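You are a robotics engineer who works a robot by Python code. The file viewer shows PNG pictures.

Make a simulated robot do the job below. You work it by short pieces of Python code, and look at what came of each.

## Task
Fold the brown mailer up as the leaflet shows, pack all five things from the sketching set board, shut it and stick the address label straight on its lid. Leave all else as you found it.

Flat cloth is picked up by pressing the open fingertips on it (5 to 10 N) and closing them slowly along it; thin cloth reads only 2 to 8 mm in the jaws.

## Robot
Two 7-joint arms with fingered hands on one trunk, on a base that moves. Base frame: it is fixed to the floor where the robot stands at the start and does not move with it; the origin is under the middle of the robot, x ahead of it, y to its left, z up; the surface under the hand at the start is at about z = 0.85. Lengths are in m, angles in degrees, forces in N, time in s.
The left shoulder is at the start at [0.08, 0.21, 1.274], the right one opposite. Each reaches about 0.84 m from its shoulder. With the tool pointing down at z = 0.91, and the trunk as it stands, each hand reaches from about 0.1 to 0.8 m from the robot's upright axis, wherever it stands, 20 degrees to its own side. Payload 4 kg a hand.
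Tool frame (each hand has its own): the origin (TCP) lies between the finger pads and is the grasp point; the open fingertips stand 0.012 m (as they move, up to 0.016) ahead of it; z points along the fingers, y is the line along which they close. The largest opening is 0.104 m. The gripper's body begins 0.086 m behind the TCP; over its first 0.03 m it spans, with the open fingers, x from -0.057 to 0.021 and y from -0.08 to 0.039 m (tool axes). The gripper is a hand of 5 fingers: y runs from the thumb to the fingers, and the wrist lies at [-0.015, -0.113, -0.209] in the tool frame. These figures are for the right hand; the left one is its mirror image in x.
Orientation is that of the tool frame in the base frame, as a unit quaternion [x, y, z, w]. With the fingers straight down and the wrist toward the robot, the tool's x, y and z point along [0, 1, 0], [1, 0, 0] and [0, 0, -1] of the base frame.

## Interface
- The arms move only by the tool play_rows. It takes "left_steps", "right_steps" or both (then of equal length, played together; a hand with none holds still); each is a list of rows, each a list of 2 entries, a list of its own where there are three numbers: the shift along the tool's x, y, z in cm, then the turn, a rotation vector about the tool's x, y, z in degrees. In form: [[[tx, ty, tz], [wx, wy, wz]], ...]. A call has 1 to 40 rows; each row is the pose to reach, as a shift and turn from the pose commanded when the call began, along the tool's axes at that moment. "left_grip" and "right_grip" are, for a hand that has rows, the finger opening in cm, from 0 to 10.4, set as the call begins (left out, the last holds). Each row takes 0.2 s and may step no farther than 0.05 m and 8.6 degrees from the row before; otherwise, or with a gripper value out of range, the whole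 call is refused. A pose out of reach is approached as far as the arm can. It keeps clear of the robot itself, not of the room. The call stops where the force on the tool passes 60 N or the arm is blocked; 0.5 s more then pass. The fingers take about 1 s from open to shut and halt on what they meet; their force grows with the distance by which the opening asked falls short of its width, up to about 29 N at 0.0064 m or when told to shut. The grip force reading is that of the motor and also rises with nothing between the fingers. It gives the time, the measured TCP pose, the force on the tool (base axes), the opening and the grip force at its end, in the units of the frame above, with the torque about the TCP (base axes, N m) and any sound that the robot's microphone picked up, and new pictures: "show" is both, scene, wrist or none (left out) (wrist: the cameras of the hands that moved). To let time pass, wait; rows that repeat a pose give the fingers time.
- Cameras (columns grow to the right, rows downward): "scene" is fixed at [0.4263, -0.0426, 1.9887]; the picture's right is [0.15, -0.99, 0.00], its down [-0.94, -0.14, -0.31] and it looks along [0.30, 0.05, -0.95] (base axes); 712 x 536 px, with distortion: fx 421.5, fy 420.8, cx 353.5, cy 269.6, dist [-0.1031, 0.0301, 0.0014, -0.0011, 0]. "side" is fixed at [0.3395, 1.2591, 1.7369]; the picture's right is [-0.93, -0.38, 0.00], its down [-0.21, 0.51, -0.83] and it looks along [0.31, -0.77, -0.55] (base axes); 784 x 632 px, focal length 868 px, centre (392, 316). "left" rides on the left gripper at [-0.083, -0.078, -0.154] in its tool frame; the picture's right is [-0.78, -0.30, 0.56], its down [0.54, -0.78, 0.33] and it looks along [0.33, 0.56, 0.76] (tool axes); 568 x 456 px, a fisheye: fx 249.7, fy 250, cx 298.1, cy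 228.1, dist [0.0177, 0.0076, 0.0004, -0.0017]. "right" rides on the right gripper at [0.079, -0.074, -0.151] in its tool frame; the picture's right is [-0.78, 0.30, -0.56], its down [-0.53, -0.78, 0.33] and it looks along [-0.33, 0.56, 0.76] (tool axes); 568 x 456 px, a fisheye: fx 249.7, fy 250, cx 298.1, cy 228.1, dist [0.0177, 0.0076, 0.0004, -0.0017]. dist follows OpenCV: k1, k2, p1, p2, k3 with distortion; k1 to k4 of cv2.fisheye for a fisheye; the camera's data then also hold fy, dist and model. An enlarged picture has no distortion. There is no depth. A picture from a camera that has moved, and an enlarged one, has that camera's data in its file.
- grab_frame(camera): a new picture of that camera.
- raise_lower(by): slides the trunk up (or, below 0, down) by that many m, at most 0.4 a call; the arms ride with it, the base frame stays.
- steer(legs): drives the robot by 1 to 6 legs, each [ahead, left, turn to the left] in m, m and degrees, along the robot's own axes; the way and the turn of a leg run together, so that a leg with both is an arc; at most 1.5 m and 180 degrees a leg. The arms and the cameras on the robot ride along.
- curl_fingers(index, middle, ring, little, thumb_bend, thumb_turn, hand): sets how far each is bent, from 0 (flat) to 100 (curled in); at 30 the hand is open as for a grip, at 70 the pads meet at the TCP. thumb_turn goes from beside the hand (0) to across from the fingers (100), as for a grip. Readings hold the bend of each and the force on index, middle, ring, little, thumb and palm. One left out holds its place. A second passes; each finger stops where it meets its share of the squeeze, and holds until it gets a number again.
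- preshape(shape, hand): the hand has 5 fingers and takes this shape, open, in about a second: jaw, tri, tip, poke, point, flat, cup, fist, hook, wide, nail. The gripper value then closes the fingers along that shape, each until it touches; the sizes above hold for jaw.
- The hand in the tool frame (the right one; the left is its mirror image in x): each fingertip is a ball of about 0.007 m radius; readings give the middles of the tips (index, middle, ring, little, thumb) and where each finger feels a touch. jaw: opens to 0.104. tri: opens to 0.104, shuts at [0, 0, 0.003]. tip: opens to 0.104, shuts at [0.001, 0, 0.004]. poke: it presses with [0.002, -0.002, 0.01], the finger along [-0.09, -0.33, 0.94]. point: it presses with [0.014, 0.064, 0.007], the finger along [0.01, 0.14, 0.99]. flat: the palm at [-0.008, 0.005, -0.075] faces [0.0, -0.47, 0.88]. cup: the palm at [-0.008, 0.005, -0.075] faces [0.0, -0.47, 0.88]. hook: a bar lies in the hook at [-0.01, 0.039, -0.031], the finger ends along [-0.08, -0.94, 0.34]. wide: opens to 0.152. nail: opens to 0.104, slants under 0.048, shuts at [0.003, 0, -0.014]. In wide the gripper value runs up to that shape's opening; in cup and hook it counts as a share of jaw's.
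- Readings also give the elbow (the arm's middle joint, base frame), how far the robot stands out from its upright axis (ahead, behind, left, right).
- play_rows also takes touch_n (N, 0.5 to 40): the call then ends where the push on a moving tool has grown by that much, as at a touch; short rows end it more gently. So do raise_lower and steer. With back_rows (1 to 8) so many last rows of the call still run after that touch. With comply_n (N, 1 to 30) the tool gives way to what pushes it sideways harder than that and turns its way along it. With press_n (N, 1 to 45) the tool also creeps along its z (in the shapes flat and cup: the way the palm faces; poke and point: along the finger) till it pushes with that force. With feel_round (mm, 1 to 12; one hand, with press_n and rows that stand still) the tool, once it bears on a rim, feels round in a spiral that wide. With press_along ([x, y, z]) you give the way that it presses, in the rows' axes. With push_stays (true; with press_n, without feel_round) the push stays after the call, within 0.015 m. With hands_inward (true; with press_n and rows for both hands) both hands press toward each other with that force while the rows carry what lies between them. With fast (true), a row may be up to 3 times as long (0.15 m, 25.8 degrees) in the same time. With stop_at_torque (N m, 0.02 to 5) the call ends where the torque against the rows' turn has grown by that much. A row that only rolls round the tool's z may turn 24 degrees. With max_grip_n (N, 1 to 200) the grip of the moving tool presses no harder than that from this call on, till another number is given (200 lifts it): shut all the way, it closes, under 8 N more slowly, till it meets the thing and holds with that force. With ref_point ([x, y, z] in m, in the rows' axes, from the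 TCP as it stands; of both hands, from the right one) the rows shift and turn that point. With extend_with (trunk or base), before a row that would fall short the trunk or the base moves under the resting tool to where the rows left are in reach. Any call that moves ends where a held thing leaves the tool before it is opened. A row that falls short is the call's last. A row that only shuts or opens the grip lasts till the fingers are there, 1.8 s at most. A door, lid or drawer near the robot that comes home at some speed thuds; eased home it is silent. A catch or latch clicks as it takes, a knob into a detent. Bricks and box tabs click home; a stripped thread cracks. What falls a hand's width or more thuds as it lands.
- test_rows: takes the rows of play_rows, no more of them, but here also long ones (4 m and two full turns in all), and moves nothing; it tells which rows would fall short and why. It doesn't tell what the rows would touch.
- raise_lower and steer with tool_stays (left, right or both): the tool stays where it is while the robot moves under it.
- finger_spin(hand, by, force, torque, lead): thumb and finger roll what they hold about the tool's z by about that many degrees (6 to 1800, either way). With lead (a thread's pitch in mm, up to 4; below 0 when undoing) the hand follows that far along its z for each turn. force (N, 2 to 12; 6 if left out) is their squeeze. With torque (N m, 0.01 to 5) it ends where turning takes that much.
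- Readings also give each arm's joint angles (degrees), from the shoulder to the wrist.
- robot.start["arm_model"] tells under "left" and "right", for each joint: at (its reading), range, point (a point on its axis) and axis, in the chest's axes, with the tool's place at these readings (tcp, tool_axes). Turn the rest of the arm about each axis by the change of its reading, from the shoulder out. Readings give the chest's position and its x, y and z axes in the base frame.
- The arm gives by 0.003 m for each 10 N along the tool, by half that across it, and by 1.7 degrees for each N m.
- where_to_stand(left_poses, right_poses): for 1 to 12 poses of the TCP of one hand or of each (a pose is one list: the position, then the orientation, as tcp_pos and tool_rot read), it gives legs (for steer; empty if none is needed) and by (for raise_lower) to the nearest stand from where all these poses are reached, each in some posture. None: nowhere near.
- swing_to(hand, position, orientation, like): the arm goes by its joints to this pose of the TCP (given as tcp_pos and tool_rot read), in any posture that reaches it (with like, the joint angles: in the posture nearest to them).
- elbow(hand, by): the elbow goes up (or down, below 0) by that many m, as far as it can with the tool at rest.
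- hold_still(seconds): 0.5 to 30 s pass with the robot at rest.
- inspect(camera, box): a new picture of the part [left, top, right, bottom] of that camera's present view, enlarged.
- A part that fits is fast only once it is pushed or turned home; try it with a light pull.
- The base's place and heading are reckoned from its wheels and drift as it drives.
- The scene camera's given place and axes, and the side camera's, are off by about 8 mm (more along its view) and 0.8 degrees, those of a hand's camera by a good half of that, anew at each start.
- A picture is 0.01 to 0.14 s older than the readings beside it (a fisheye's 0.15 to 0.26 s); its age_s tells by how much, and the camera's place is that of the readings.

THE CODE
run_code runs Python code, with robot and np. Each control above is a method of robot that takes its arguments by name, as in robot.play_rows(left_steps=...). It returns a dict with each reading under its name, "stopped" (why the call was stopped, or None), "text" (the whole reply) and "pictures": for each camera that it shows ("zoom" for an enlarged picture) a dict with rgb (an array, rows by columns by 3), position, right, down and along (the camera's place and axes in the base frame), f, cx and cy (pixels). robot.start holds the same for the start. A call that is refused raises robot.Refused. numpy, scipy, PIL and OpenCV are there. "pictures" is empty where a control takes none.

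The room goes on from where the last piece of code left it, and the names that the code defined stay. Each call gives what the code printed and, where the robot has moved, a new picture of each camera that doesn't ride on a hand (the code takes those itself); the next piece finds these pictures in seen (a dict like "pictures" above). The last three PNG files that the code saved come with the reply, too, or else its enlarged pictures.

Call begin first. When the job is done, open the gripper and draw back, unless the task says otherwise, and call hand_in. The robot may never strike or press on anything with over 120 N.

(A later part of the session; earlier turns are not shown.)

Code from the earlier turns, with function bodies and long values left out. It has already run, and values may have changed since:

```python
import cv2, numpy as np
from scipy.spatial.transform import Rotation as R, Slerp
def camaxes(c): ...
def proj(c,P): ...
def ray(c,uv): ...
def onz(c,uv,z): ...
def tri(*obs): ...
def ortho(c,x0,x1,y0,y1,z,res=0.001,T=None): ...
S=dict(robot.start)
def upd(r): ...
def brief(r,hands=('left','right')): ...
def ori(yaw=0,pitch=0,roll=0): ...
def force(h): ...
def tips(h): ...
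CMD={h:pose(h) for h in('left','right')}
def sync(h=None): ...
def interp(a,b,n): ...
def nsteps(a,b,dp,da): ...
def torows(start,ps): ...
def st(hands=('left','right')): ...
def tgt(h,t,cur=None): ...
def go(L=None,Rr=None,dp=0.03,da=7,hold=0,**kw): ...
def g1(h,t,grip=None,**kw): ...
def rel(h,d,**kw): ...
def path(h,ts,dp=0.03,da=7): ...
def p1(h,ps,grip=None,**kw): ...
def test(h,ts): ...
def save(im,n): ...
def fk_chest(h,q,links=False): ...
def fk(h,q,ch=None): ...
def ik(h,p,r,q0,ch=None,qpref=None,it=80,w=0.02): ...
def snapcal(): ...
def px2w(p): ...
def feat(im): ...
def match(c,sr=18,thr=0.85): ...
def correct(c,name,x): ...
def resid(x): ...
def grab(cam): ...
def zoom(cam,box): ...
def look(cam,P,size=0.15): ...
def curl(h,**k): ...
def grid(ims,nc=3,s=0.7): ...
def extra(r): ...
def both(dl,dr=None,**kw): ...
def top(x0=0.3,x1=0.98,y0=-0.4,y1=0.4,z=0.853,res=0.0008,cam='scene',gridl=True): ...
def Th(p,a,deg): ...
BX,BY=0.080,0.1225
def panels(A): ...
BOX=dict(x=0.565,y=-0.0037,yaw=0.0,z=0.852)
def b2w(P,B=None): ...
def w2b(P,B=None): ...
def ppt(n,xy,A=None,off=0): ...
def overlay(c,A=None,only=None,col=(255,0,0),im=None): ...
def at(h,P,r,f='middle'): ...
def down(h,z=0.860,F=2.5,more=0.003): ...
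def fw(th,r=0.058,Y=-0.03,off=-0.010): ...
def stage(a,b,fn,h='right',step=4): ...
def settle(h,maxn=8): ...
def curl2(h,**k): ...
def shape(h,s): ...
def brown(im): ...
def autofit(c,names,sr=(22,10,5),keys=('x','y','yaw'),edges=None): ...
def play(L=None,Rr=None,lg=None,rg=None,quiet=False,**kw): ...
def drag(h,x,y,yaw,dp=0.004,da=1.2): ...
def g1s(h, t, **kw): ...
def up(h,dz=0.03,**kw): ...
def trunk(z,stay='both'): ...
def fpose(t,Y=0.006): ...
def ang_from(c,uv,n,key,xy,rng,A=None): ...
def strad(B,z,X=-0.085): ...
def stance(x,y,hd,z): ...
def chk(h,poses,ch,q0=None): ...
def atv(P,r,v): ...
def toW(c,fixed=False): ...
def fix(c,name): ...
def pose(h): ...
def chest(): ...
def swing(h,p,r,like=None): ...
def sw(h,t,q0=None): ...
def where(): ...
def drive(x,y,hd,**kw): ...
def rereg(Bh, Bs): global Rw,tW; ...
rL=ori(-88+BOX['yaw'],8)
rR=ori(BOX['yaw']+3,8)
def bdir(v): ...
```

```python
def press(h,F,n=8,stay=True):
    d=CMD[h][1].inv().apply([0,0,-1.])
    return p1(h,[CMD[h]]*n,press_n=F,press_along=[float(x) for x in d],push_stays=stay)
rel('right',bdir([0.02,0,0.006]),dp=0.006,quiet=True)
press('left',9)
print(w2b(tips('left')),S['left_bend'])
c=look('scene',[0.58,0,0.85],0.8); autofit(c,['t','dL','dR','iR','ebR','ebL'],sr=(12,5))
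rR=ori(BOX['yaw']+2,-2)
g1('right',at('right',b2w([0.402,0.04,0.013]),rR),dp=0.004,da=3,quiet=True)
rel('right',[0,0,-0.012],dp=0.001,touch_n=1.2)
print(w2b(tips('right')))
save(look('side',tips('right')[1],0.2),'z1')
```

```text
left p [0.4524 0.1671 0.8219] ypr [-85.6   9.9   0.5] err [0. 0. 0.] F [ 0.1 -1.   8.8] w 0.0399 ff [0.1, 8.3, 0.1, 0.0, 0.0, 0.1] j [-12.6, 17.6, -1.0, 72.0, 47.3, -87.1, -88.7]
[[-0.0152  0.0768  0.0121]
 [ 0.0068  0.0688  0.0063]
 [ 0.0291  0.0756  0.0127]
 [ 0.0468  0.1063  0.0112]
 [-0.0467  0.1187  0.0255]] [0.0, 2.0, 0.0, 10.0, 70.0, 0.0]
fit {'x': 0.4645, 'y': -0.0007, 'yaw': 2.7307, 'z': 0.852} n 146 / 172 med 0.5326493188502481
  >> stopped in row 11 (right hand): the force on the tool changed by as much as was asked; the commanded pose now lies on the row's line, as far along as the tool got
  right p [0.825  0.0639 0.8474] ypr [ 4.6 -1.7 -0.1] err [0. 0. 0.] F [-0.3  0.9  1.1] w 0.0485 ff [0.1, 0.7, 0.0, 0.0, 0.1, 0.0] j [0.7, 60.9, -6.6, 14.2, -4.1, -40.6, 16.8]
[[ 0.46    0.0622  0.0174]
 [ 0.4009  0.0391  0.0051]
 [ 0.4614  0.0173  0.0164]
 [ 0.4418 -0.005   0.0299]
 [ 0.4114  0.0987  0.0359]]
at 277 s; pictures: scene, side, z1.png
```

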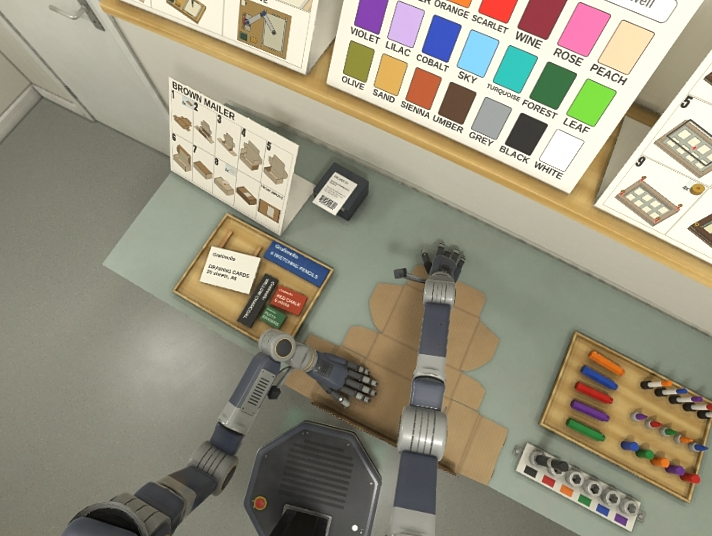

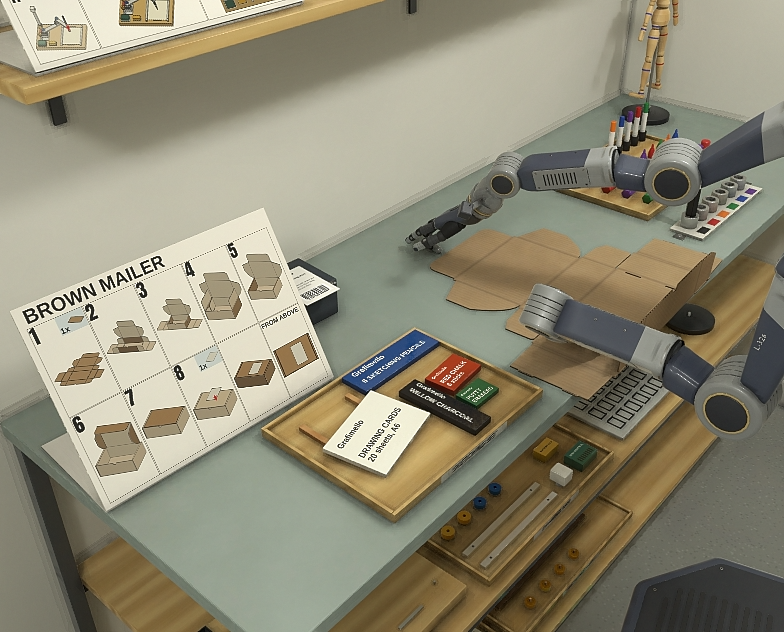

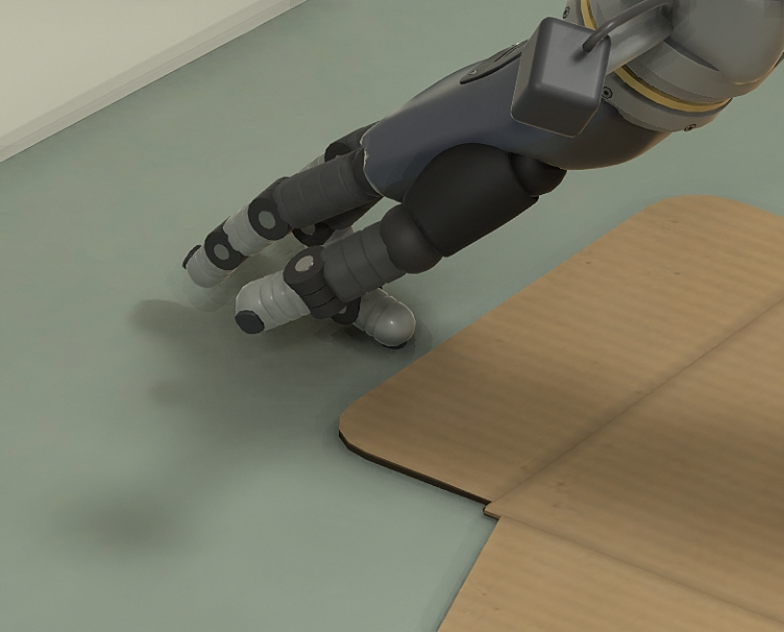

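```python
ims=[]
for d in(0.008,0.003,0.003,0.003):
    rel('right',bdir([-d,0,0]),dp=0.0015,hold=3,quiet=True)
    print(w2b(tips('right'))[1],np.round(force('right'),1),S['right_finger forces'][1],S['right_bend'][1],np.round(force('left'),1))
    ims.append(look('side',tips('right')[1],0.12))
    if force('right')[0]>4: break
rel('right',bdir([-0.001,0,0.012]),dp=0.002,hold=3,quiet=True)
print(w2b(tips('right'))[1],np.round(force('right'),1),S['right_finger forces'][1])
ims.append(look('side',tips('right')[1],0.12))
save(grid(ims,3),'z1')
```

```text
[0.393  0.0396 0.0048] [-1.1 -0.4  0.2] 0.0 53.0 [ 0.5 -1.4  9.7]
[0.3897 0.0392 0.0063] [ 0.5 -0.6 -0.2] 0.4 53.0 [-0.9 -1.7 10.1]
[0.3898 0.039  0.0062] [ 2.1 -0.6  1.4] 3.0 51.0 [-0.3 -1.8  9.5]
[0.3885 0.0392 0.0052] [ 4.2 -0.   1.4] 4.0 49.0 [-1.3 -1.   9.3]
[0.3874 0.0412 0.0164] [ 4.1  0.  -0.8] 4.5
at 285 s; pictures: scene, side, z1.png
```

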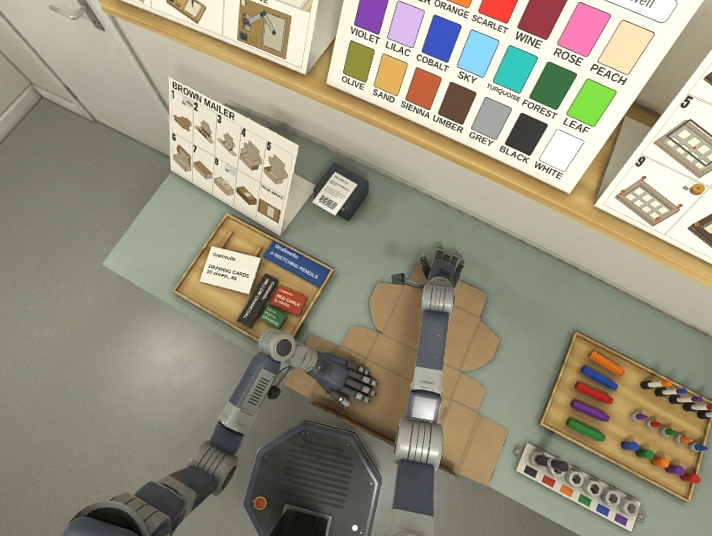

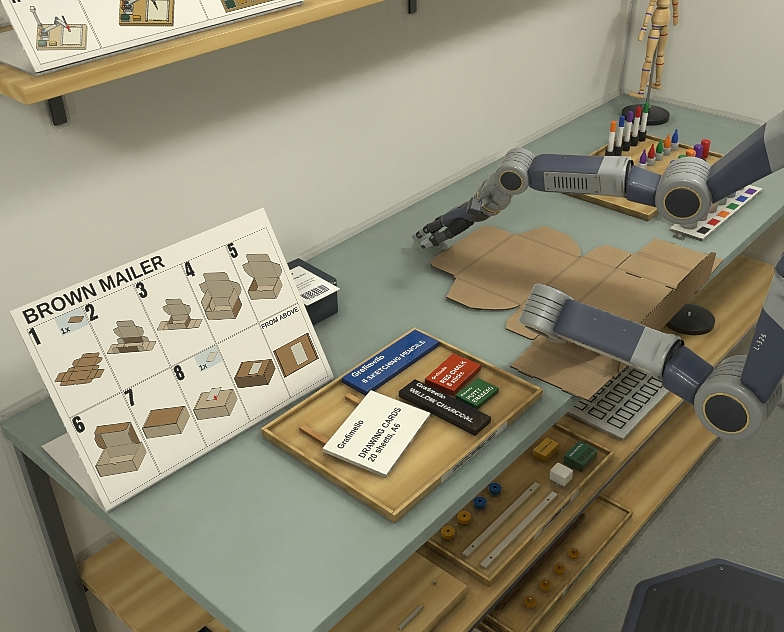

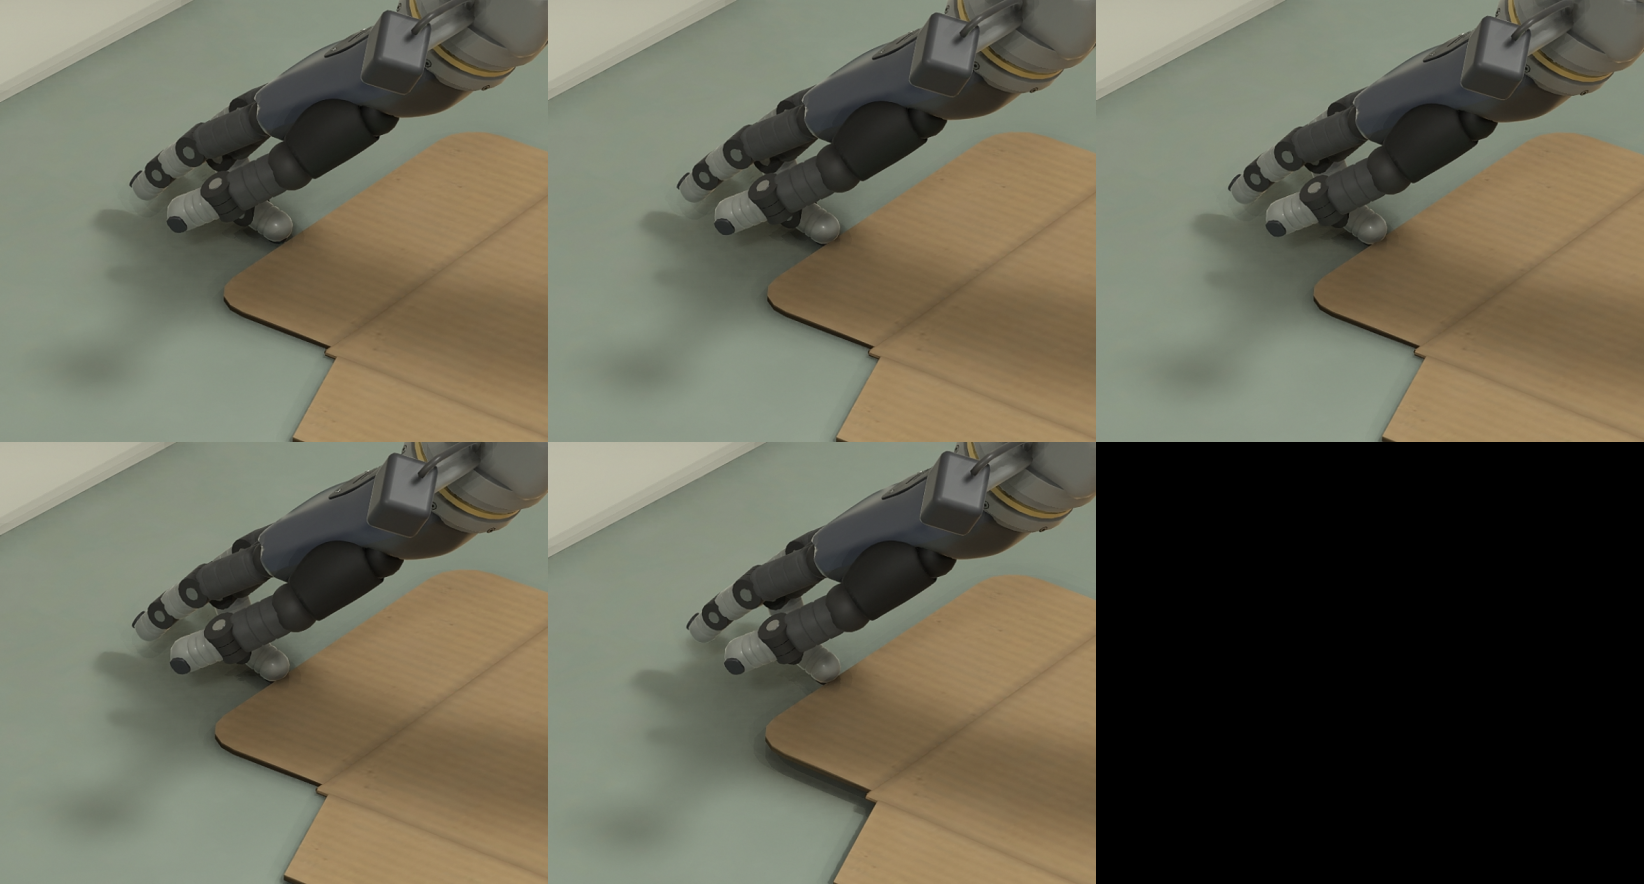

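```python
TIP0=np.array([-0.0103,0.0366,-0.0107])
def polar(P):
    b=w2b(P); return np.hypot(b[0]-BX,b[2]),np.degrees(np.arctan2(b[2],b[0]-BX)),b[1]
def unpolar(r,t,Y): return b2w([BX+r*np.cos(np.radians(t)),Y,r*np.sin(np.radians(t))])
rc,tc,Yc=polar(CMD['right'][0]+CMD['right'][1].apply(TIP0)); print(rc,tc,Yc)
t0=tc; ims=[]
for tn in(8,14,21,28):
    ps=[atv(unpolar(rc,t,Yc),ori(BOX['yaw']+2,-2+(t-t0)),TIP0) for t in np.linspace(tc,tn,6)[1:]]
    p1('right',ps+[ps[-1]]*2,quiet=True); tc=tn
    F=R.from_euler('z',-BOX['yaw'],degrees=True).apply(force('right')); a=np.radians(tc)
    Fr=F[0]*np.cos(a)+F[2]*np.sin(a); Ft=-F[0]*np.sin(a)+F[2]*np.cos(a); ff=S['right_finger forces'][1]
    print(tn,'r',round(rc,4),np.round(polar(tips('right')[1]),4),'Fr',round(Fr,1),'Ft',round(Ft,1),'ff',ff,np.round(force('left'),1))
    ims.append(look('side',tips('right')[1]+[-0.1,0,-0.02],0.4))
    if ff<0.8: break
    rc+=np.clip((ff-4.0)*0.001,-0.003,0.002)
save(grid(ims,2),'z1')
```

```text
0.30287691565318053 3.224125423873329 0.0382420988343295
8 r 0.3029 [0.3082 7.6181 0.0393] Fr 3.5 Ft 1.0 ff 3.4 [-0.5 -0.9  9.2]
14 r 0.3023 [ 0.3068 13.666   0.0389] Fr 3.4 Ft -1.0 ff 3.5 [-1.1 -0.6  8.8]
21 r 0.3018 [ 0.3046 20.76    0.0382] Fr 2.8 Ft -2.0 ff 2.9 [-1.1  0.1  9.5]
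28 r 0.3007 [ 0.3006 28.0057  0.0379] Fr -0.8 Ft -0.1 ff 0.0 [-1.2 -1.2  8.8]
at 292 s; pictures: scene, side, z1.png
```

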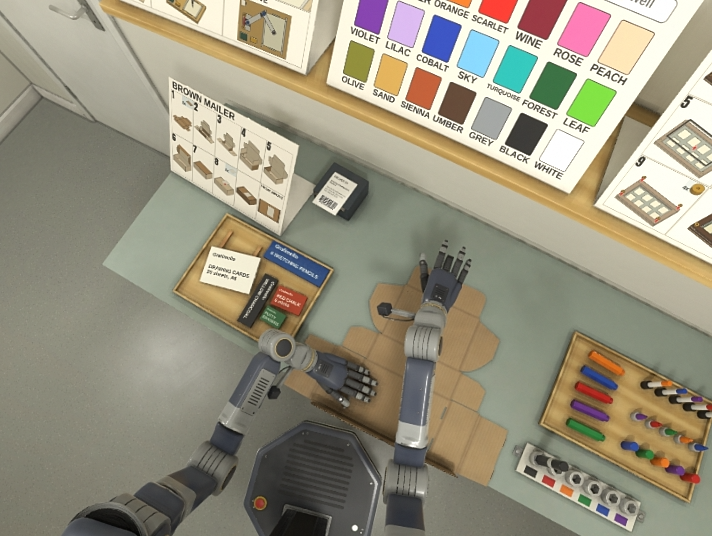

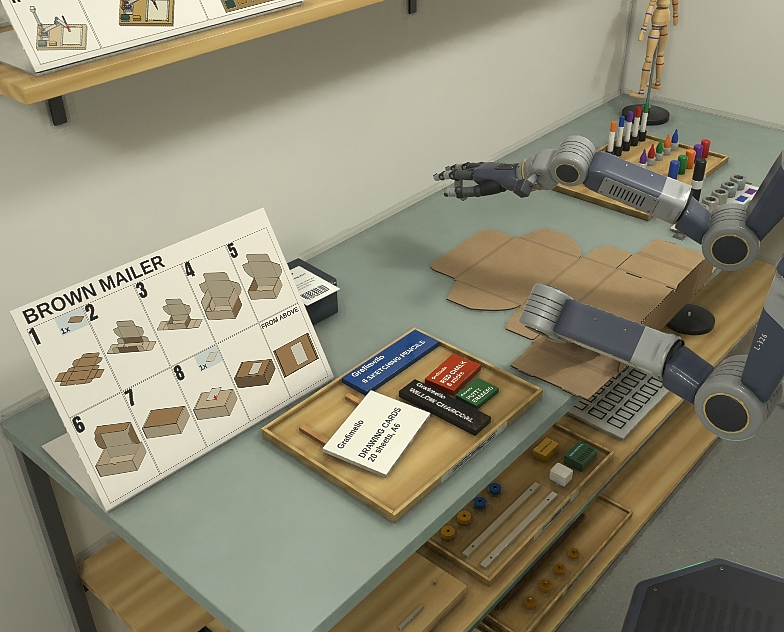

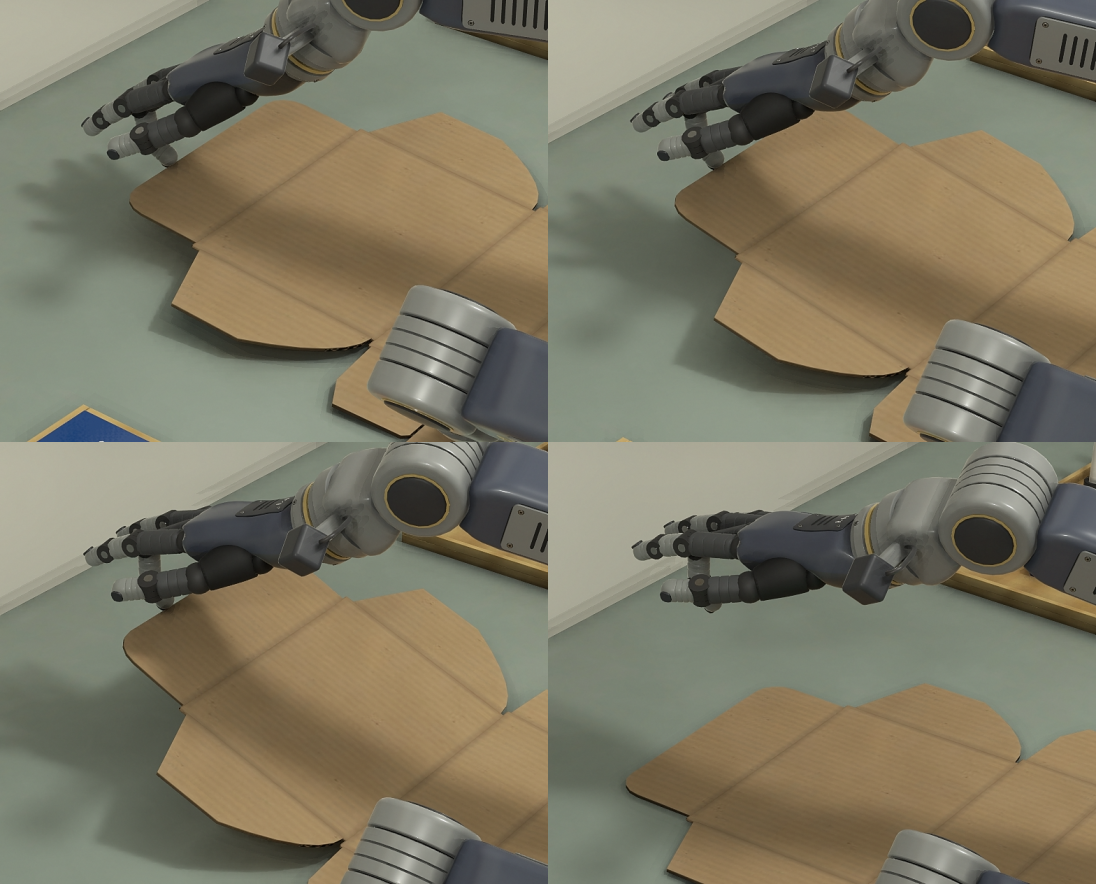

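```python
c=look('scene',[0.58,0,0.85],0.8); autofit(c,['t','dL','dR','iR','ebR','ebL'],sr=(12,5))
Yc=0.055
def catch():
    rR=ori(BOX['yaw']+4,0)
    g1('right',atv(b2w([0.400,Yc,0.04]),rR,TIP0),dp=0.025,quiet=True)
    g1('right',atv(b2w([0.400,Yc,0.012]),rR,TIP0),dp=0.01,quiet=True)
    rel('right',[0,0,-0.012],dp=0.001,touch_n=1.2,quiet=True)
    rel('right',bdir([-0.008,0,-0.0005]),dp=0.002,quiet=True)
    for i in range(5):
        rel('right',bdir([-0.0025,0,0]),dp=0.0015,hold=2,quiet=True)
        print(w2b(tips('right'))[1],np.round(force('right'),1),S['right_finger forces'][1])
        if S['right_finger forces'][1]>3.8: break
catch()
rc,tc,Yc=polar(CMD['right'][0]+CMD['right'][1].apply(TIP0)); print(rc,tc,Yc)
def pit(t): return np.interp(t,[1,20,45,70,90],[0,-12,-12,8,25])
def lift(tns,Fw=4.0,ims=None):
    global rc,tc
    for tn in tns:
        ps=[atv(unpolar(rc,t,Yc),ori(BOX['yaw']+4,pit(t)),TIP0) for t in np.linspace(tc,tn,6)[1:]]
        p1('right',ps+[ps[-1]]*2,quiet=True); tc=tn
        F=R.from_euler('z',-BOX['yaw'],degrees=True).apply(force('right')); a=np.radians(tc)
        Fr=F[0]*np.cos(a)+F[2]*np.sin(a); Ft=-F[0]*np.sin(a)+F[2]*np.cos(a); ff=S['right_finger forces'][1]
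        print(tn,'r',round(rc,4),np.round(polar(tips('right')[1]),4),'Fr',round(Fr,1),'Ft',round(Ft,1),'ff',ff,np.round(force('left'),1),S['right_joint angles'])
        if ims is not None: ims.append(look('side',tips('right')[1]+[-0.05,0,-0.02],0.3))
        if ff<0.4: print('lost'); return False
        rc+=np.clip((ff-Fw)*0.0012,-0.004,0.002)
    return True
ims=[]; lift((5,10,15,20,25,30),ims=ims); save(grid(ims,3),'z1')
```

```text
fit {'x': 0.4632, 'y': -0.0005, 'yaw': 2.5147, 'z': 0.852} n 149 / 172 med 0.5295416084311365
  >> stopped in row 10 (right hand): the force on the tool changed by as much as was asked; the commanded pose now lies on the row's line, as far along as the tool got
[0.3904 0.0559 0.005 ] [0.4 0.9 1.7] 2.1
[0.3888 0.0576 0.005 ] [2.9 0.8 2.3] 3.5
[0.3884 0.0572 0.0054] [3.6 0.6 1.9] 3.8
[0.3883 0.0561 0.0049] [5.1 0.4 2.8] 5.3
0.3018009011939126 0.531622431229307 0.05636175739997466
5 r 0.3018 [0.3085 5.0608 0.054 ] Fr 4.2 Ft 0.3 ff 4.7 [-1.7  0.8 10.3] [0.2, 54.2, -6.4, 31.2, -3.1, -51.4, 14.6]
10 r 0.3026 [0.3098 9.86   0.0563] Fr 4.2 Ft -0.3 ff 4.3 [-1.4  0.4  9.2] [0.3, 56.9, -5.8, 32.7, -2.0, -58.5, 13.1]
15 r 0.303 [ 0.3084 14.71    0.0555] Fr 3.4 Ft -0.6 ff 3.7 [-2.8  0.3  8.9] [0.2, 59.9, -5.4, 33.7, -1.3, -65.7, 12.3]
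20 r 0.3026 [ 0.3084 19.6205  0.0559] Fr 3.4 Ft -1.1 ff 4.0 [-2.2  1.1  7.8] [0.1, 62.5, -4.9, 34.9, -0.7, -72.6, 11.6]
25 r 0.3026 [ 0.3079 24.4955  0.0569] Fr 3.6 Ft -0.8 ff 4.0 [-1.7  0.3  9.5] [0.1, 61.3, -4.9, 41.8, -0.7, -78.2, 11.6]
30 r 0.3026 [ 0.3035 30.4447  0.0563] Fr -0.4 Ft -0.6 ff 0.0 [0.2 0.9 9.2] [0.0, 60.5, -4.9, 48.1, -0.8, -83.9, 11.7]
lost
at 313 s; pictures: scene, side, z1.png
```

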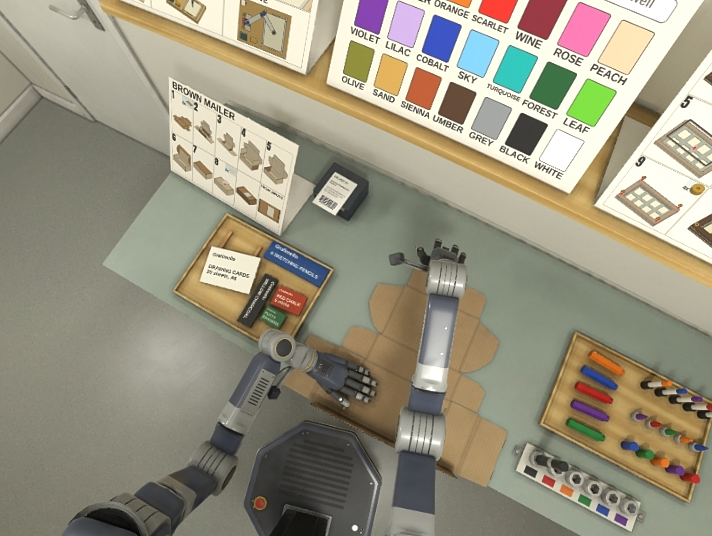

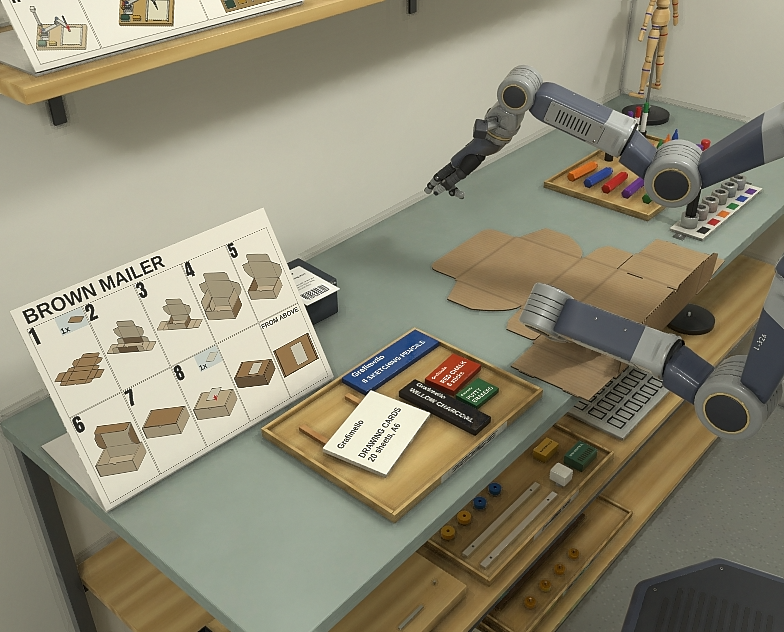

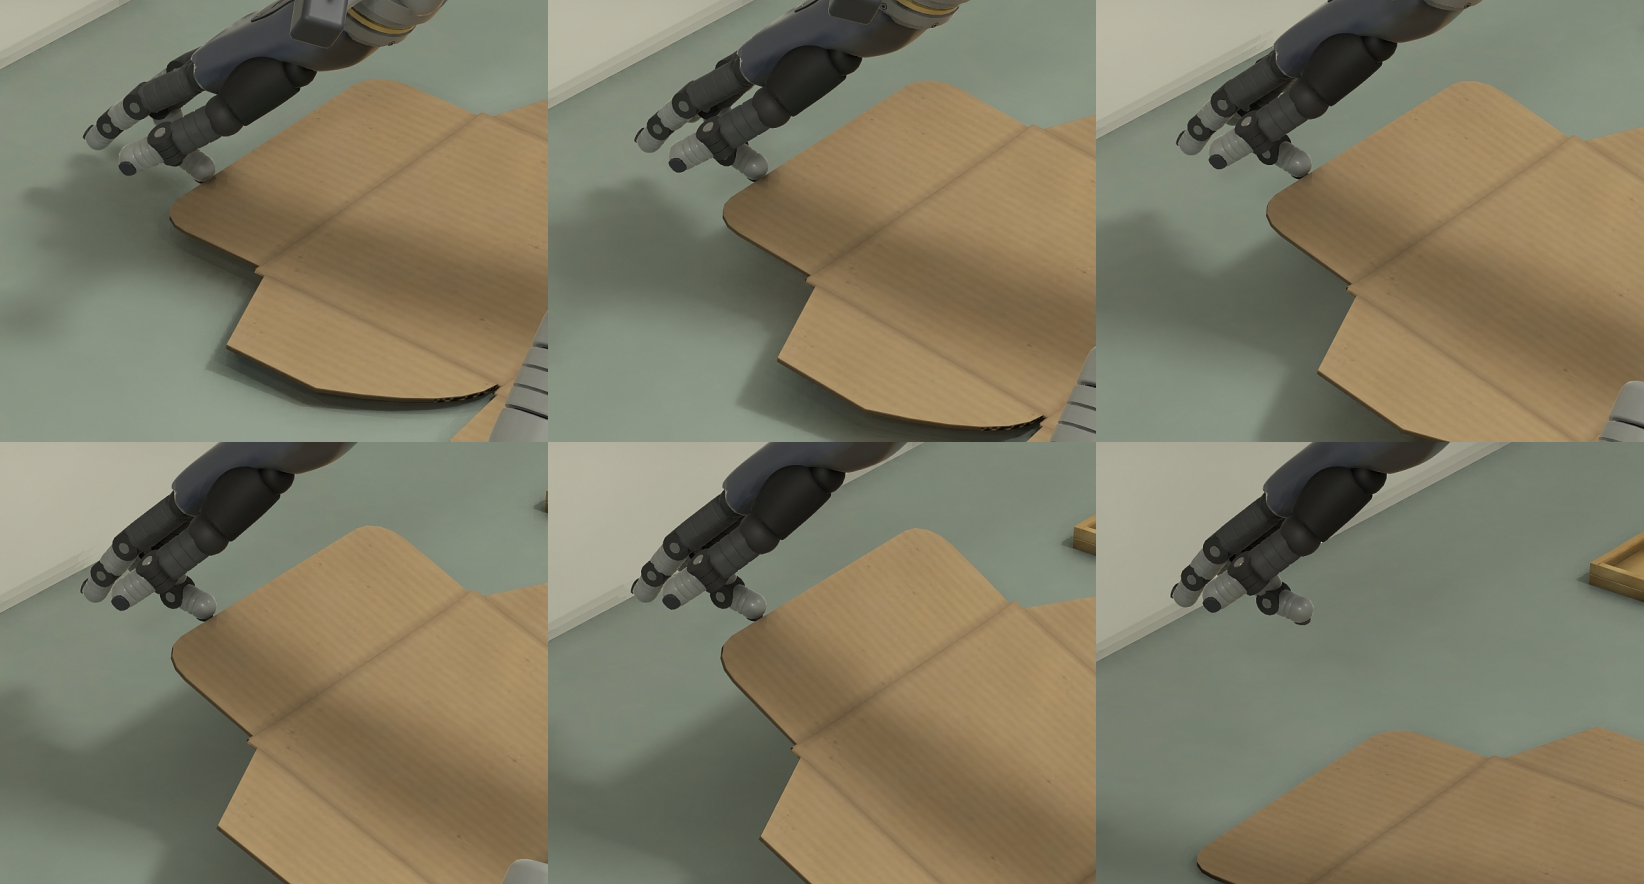

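```python
curl2('right',index=45,middle=45,ring=20,little=10)
c=look('scene',[0.58,0,0.85],0.8); autofit(c,['t','dL','dR','iR','ebR','ebL'],sr=(12,5))
TIP0=np.array(S['right_fingertips'][:2]).mean(0); print(TIP0)
Yc=0.06
def fsum(): return sum(S['right_finger forces'][:3])
def catch(p0):
    rR=ori(BOX['yaw'],p0)
    g1('right',atv(b2w([0.402,Yc,0.04]),rR,TIP0),dp=0.025,quiet=True)
    g1('right',atv(b2w([0.402,Yc,0.013]),rR,TIP0),dp=0.01,quiet=True)
    rel('right',[0,0,-0.012],dp=0.001,touch_n=1.2,quiet=True); print(w2b(tips('right')))
    rel('right',bdir([-0.008,0,0.0]),dp=0.002,quiet=True)
    for i in range(5):
        rel('right',bdir([-0.002,0,0]),dp=0.0015,hold=2,quiet=True)
        print(w2b(tips('right'))[:2].ravel(),np.round(force('right'),1),S['right_finger forces'])
        if force('right')[0]>3: break
catch(5)
rc,tc,Yc=polar(CMD['right'][0]+CMD['right'][1].apply(TIP0)); print(rc,tc,Yc)
def lift(tns,Fw=3.5,ims=None):
    global rc,tc
    for tn in tns:
        ps=[atv(unpolar(rc,t,Yc),ori(BOX['yaw'],pit(t)),TIP0) for t in np.linspace(tc,tn,6)[1:]]
        p1('right',ps+[ps[-1]]*2,quiet=True); tc=tn
        F=R.from_euler('z',-BOX['yaw'],degrees=True).apply(force('right')); a=np.radians(tc)
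        Fr=F[0]*np.cos(a)+F[2]*np.sin(a); Ft=-F[0]*np.sin(a)+F[2]*np.cos(a); ff=fsum()
        print(tn,'r',round(rc,4),np.round(polar(tips('right')[1]),4),'Fr',round(Fr,1),'Ft',round(Ft,1),'ff',S['right_finger forces'][:3],np.round(force('left'),1),S['right_joint angles'])
        if ims is not None: ims.append(look('side',tips('right')[1]+[-0.05,0,-0.02],0.3))
        if ff<0.45: print('lost'); return False
        if Fw: rc+=np.clip((ff-Fw)*0.0007,-0.004,0.002)
    return True
def pit(t): return np.interp(t,[1,20,45,70,90],[5,-5,-5,8,25])
ims=[look('side',tips('right')[1],0.15)]; lift((3,8,14),ims=ims); save(grid(ims,2),'z1')
```

```text
right [45.0, 45.0, 20.0, 10.0, 75.0, 21.0] [[0.0066, 0.04, 0.004], [-0.0109, 0.0387, 0.0032], [-0.0291, 0.0744, -0.0051], [-0.0523, 0.0704, -0.0293], [0.0497, 0.0487, -0.0421]]
fit {'x': 0.4612, 'y': -0.0003, 'yaw': 2.3516, 'z': 0.852} n 144 / 172 med 0.5186997719071254
[-0.0022  0.0393  0.0036]
  >> stopped in row 11 (right hand): the force on the tool changed by as much as was asked; the commanded pose now lies on the row's line, as far along as the tool got
[[0.4022 0.068  0.0079]
 [0.4015 0.0508 0.0071]
 [0.4356 0.0324 0.0201]
 [0.4295 0.0092 0.0439]
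 [0.4066 0.1112 0.0545]]
[0.3907 0.069  0.005  0.3913 0.052  0.0044] [-0.4 -0.4  1.5] [0.0, 1.0, 0.1, 0.0, 0.0, 0.0]
[0.392  0.0687 0.0069 0.3913 0.0525 0.0062] [-0.5  0.5  0.2] [0.0, 0.4, 0.0, 0.1, 0.1, 0.0]
[0.3875 0.0663 0.0063 0.3886 0.0507 0.0061] [1.5 0.5 2. ] [1.3, 1.0, 0.0, 0.1, 0.0, 0.0]
[0.3855 0.0673 0.009  0.3843 0.0508 0.0075] [ 0.1 -1.6  4.5] [0.0, 3.6, 0.0, 0.0, 0.0, 0.0]
[0.3819 0.0668 0.0073 0.3838 0.0494 0.0075] [ 3.9 -0.6  3.4] [0.2, 5.1, 0.1, 0.1, 0.1, 0.0]
0.3036277239426338 1.5509023615241484 0.059289026456483054
3 r 0.3036 [0.2987 2.8156 0.0487] Fr -0.0 Ft -0.4 ff [0.0, 0.0, 0.0] [-0.9  0.   9.4] [-0.3, 47.8, -7.3, 39.2, -9.8, -48.3, 23.5]
lost
at 331 s; pictures: scene, side, z1.png
```

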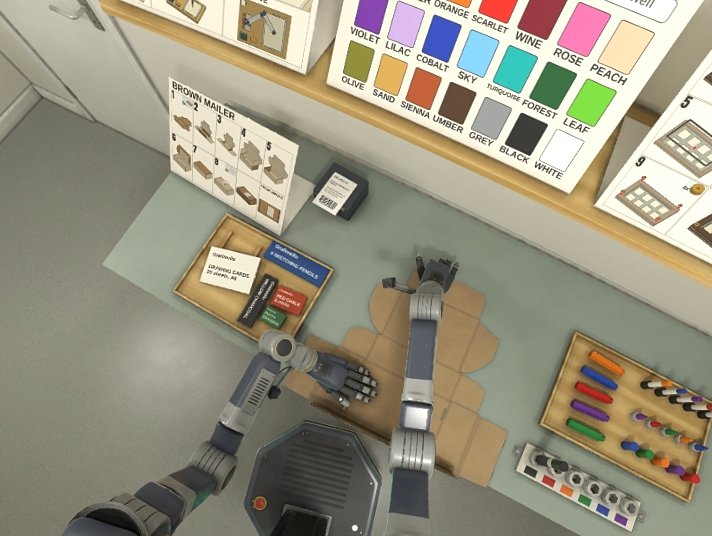

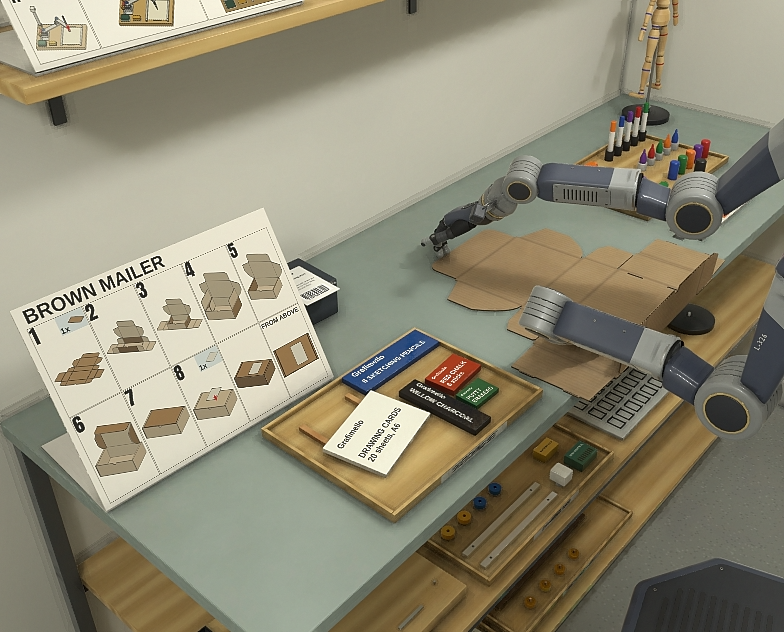

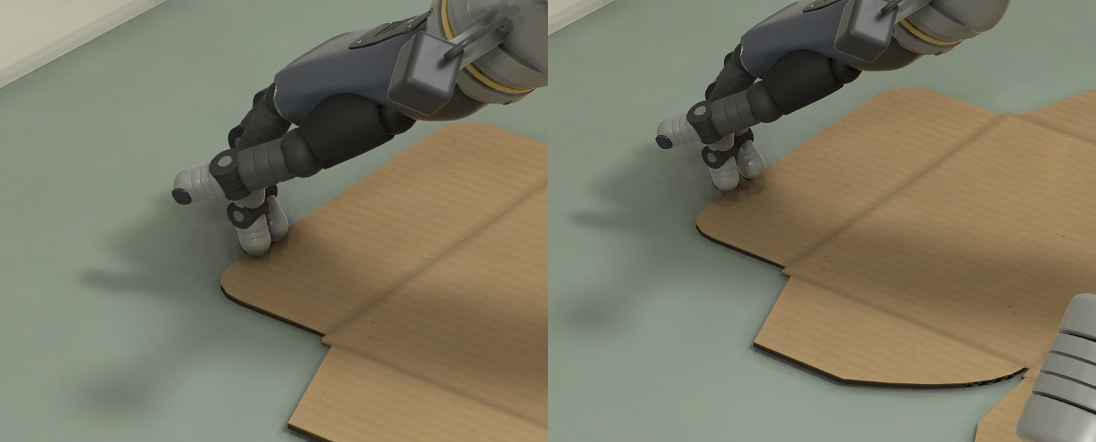

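```python
up('right',0.07)
shape('right','hook')
up('left',0.12)
shape('left','jaw')
c=look('scene',[0.58,0,0.85],0.8); autofit(c,['t','dL','dR','iR','ebR','ebL','iL'],sr=(12,5))
rL=ori(BOX['yaw'],0)
g1('left',(b2w([-0.082,0.075,0.125]),rL),grip=4,hold=2)
save(overlay(look('side',[0.42,0.05,0.9],0.4),only=['f','efL','base']),'z1')
save(top(0.33,0.55,-0.33,0.33,0.85,0.0006),'z2')
```

```text
right [59.0, 53.0, 58.0, 67.0, 75.0, 13.0] [[0.0076, 0.0339, -0.0167], [-0.0104, 0.0365, -0.0107], [-0.0277, 0.0309, -0.0158], [-0.0473, 0.0206, -0.0313], [0.0497, 0.0487, -0.0421]]
  !! resync left [ 0.5 -1.6 -8.1] 1.3
left [31.0, 30.0, 30.0, 30.0, 30.0, 97.0] [[-0.0058, 0.058, 0.0024], [0.0111, 0.06, 0.0045], [0.0278, 0.0601, -0.0003], [0.0426, 0.0568, -0.0193], [-0.0002, -0.0601, 0.0023]]
fit {'x': 0.4615, 'y': 0.0039, 'yaw': 1.9701, 'z': 0.852} n 181 / 220 med 0.6349233938769374
  left p [0.376  0.0755 0.9768] ypr [ 2.2  0.3 -0. ] err [-0.9 -0.5 -0.2] F [-0.  -0.2  0.9] w 0.0381 ff [0.0, 0.0, 0.1, 0.0, 0.1, 0.0] j [-47.3, 15.4, -20.8, 112.9, -25.4, -103.3, 44.5]
at 343 s; pictures: scene, side, z1.png, z2.png
```

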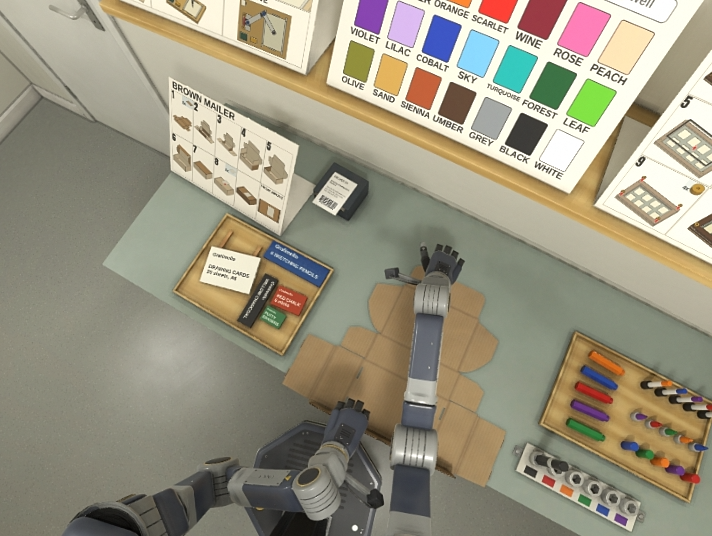

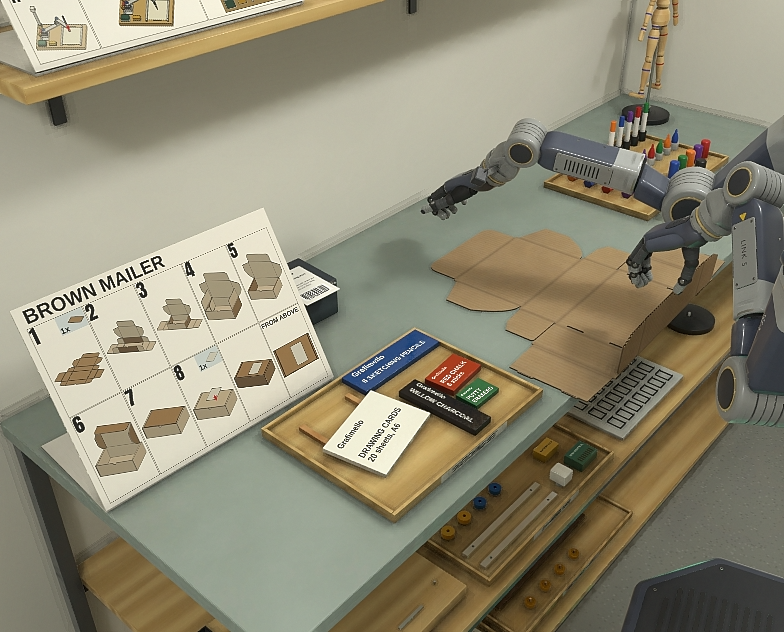

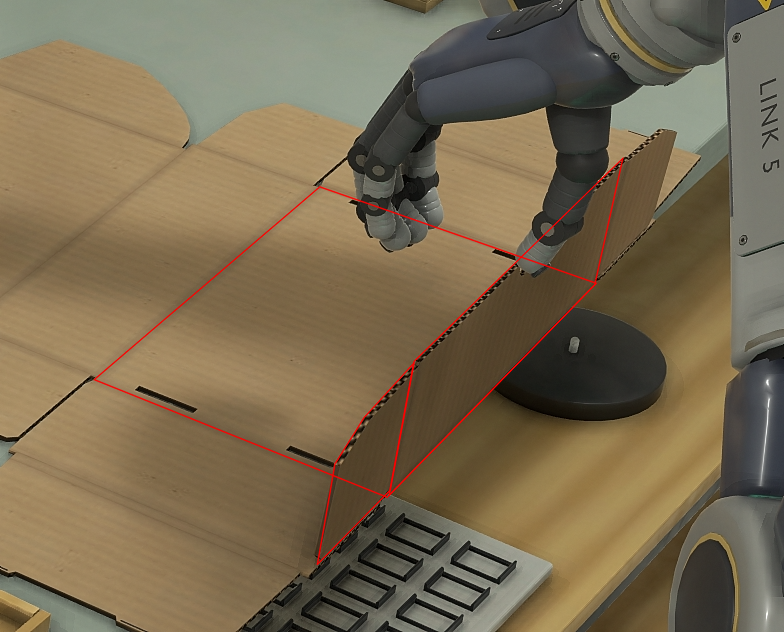

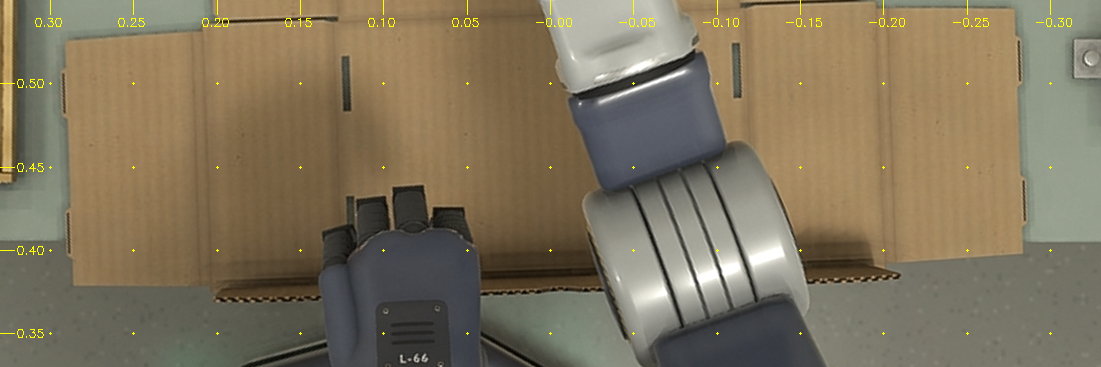

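```python
TIP0=np.array([-0.0103,0.0366,-0.0107]); Yc=0.03
g1('right',atv(b2w([0.407,Yc,0.012]),ori(BOX['yaw']+2,2),TIP0),dp=0.015,quiet=True)
g1('left',(b2w([-0.081,0.075,0.060]),rL),dp=0.015,quiet=True)
g1('left',CMD['left'],grip=0.0,max_grip_n=14,hold=8)
def rotabout(ps,c,ax,deg):
    Q=R.from_rotvec(np.array(ax,float)*np.radians(deg)); return (np.array(c)+Q.apply(ps[0]-np.array(c)),Q*ps[1])
L0=CMD['left']; ims=[]
for a,b in((0,6),(6,11)):
    ps=[rotabout(L0,[0.4055,0,0.85],[0,-1,0],t) for t in np.linspace(a,b,6)[1:]]
    p1('left',ps+[ps[-1]]*2); ims.append(look('side',[0.62,0.03,0.9],0.65))
save(grid(ims,2,1),'z1')
```

```text
left p [0.376  0.0747 0.9117] ypr [ 1.9 -0.1 -0.1] err [-2.  -1.4 -0.3] F [ 0.5 -0.9 -0.4] w 0.0 ff [8.8, 3.7, 1.6, 0.6, 14.6, 0.0] j [-46.1, 7.5, -21.1, 106.7, -26.8, -90.2, 48.8]
  left p [0.3716 0.0739 0.91  ] ypr [ 2.   5.8 -0.1] err [-0.  -2.2  1.2] F [-1.  -0.5  4.1] w 0.0 ff [9.0, 4.4, 1.2, 0.4, 14.4, 0.0] j [-47.5, 2.8, -23.0, 108.1, -34.1, -85.3, 52.7]
  left p [0.3665 0.0757 0.9084] ypr [ 1.7 11.   0. ] err [-0.1 -0.4  2.8] F [-1.   0.3  6.5] w 0.0 ff [9.2, 4.2, 1.3, 0.5, 14.9, 0.0] j [-49.0, -1.0, -24.7, 108.2, -41.3, -81.0, 57.0]
at 353 s; pictures: scene, side, z1.png
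```

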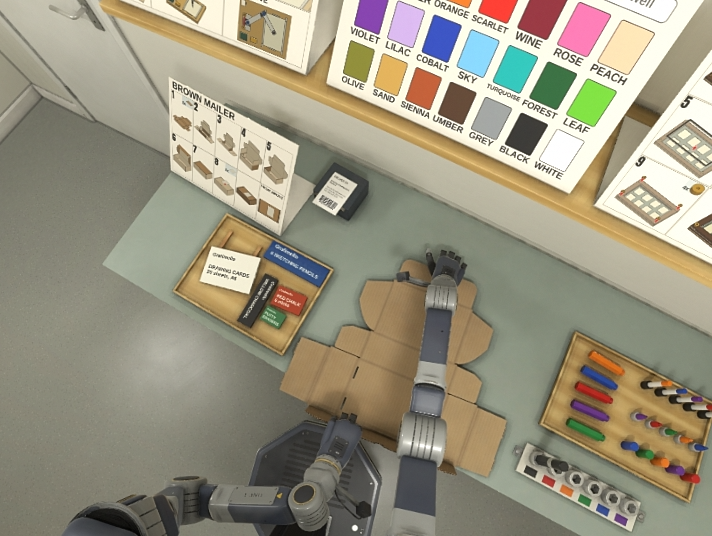

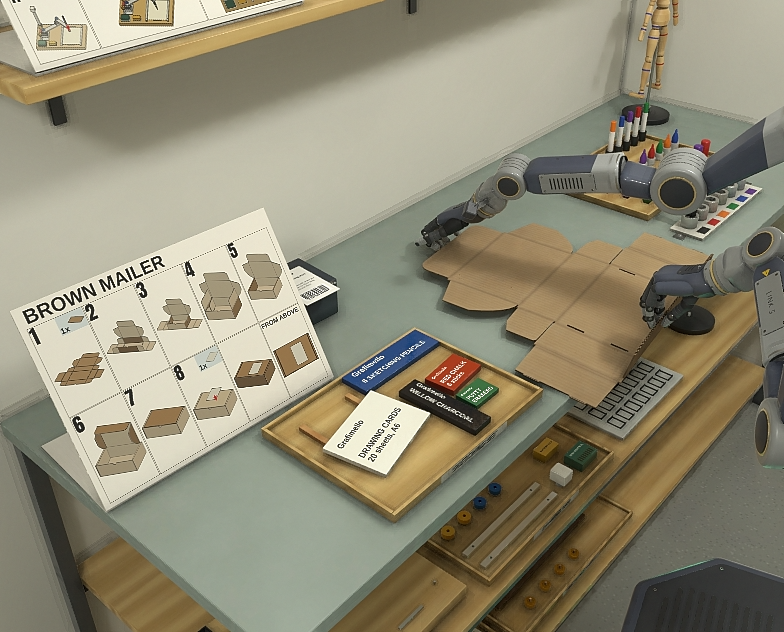

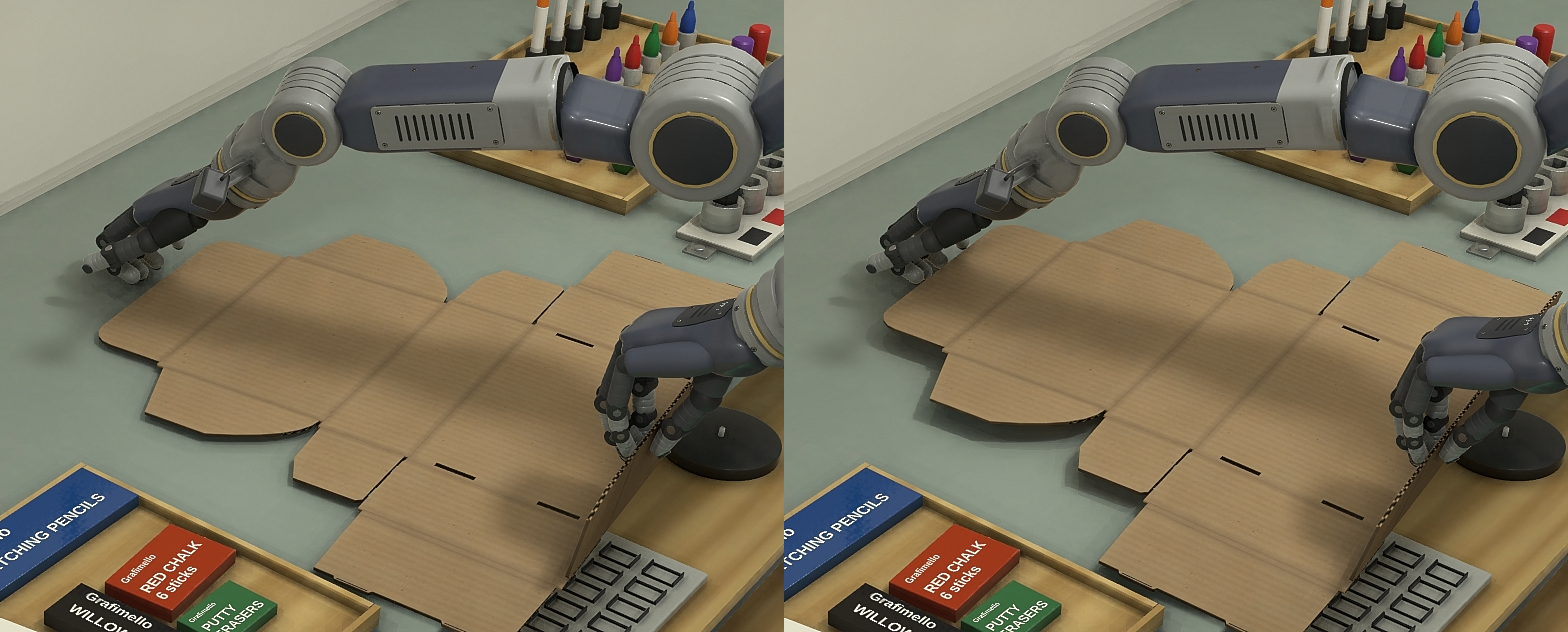

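```python
ps=[rotabout(L0,[0.4055,0,0.85],[0,-1,0],t) for t in np.linspace(11,15,5)[1:]]
p1('left',ps+[ps[-1]]*2)
a=look('side',[0.80,0.10,0.88],0.25); b=look('scene',[0.80,0.08,0.88],0.3)
save(a,'z1'); save(b,'z2')
```

```text
left p [0.3625 0.0739 0.9054] ypr [ 1.8 15.2 -0.3] err [-0.3 -2.2  2.6] F [-2.3 -1.1  6.7] w 0.0 ff [9.1, 4.0, 1.1, 1.2, 15.3, 0.0] j [-50.1, -4.0, -25.8, 107.8, -47.3, -77.7, 61.5]
at 354 s; pictures: scene, side, z1.png, z2.png
```

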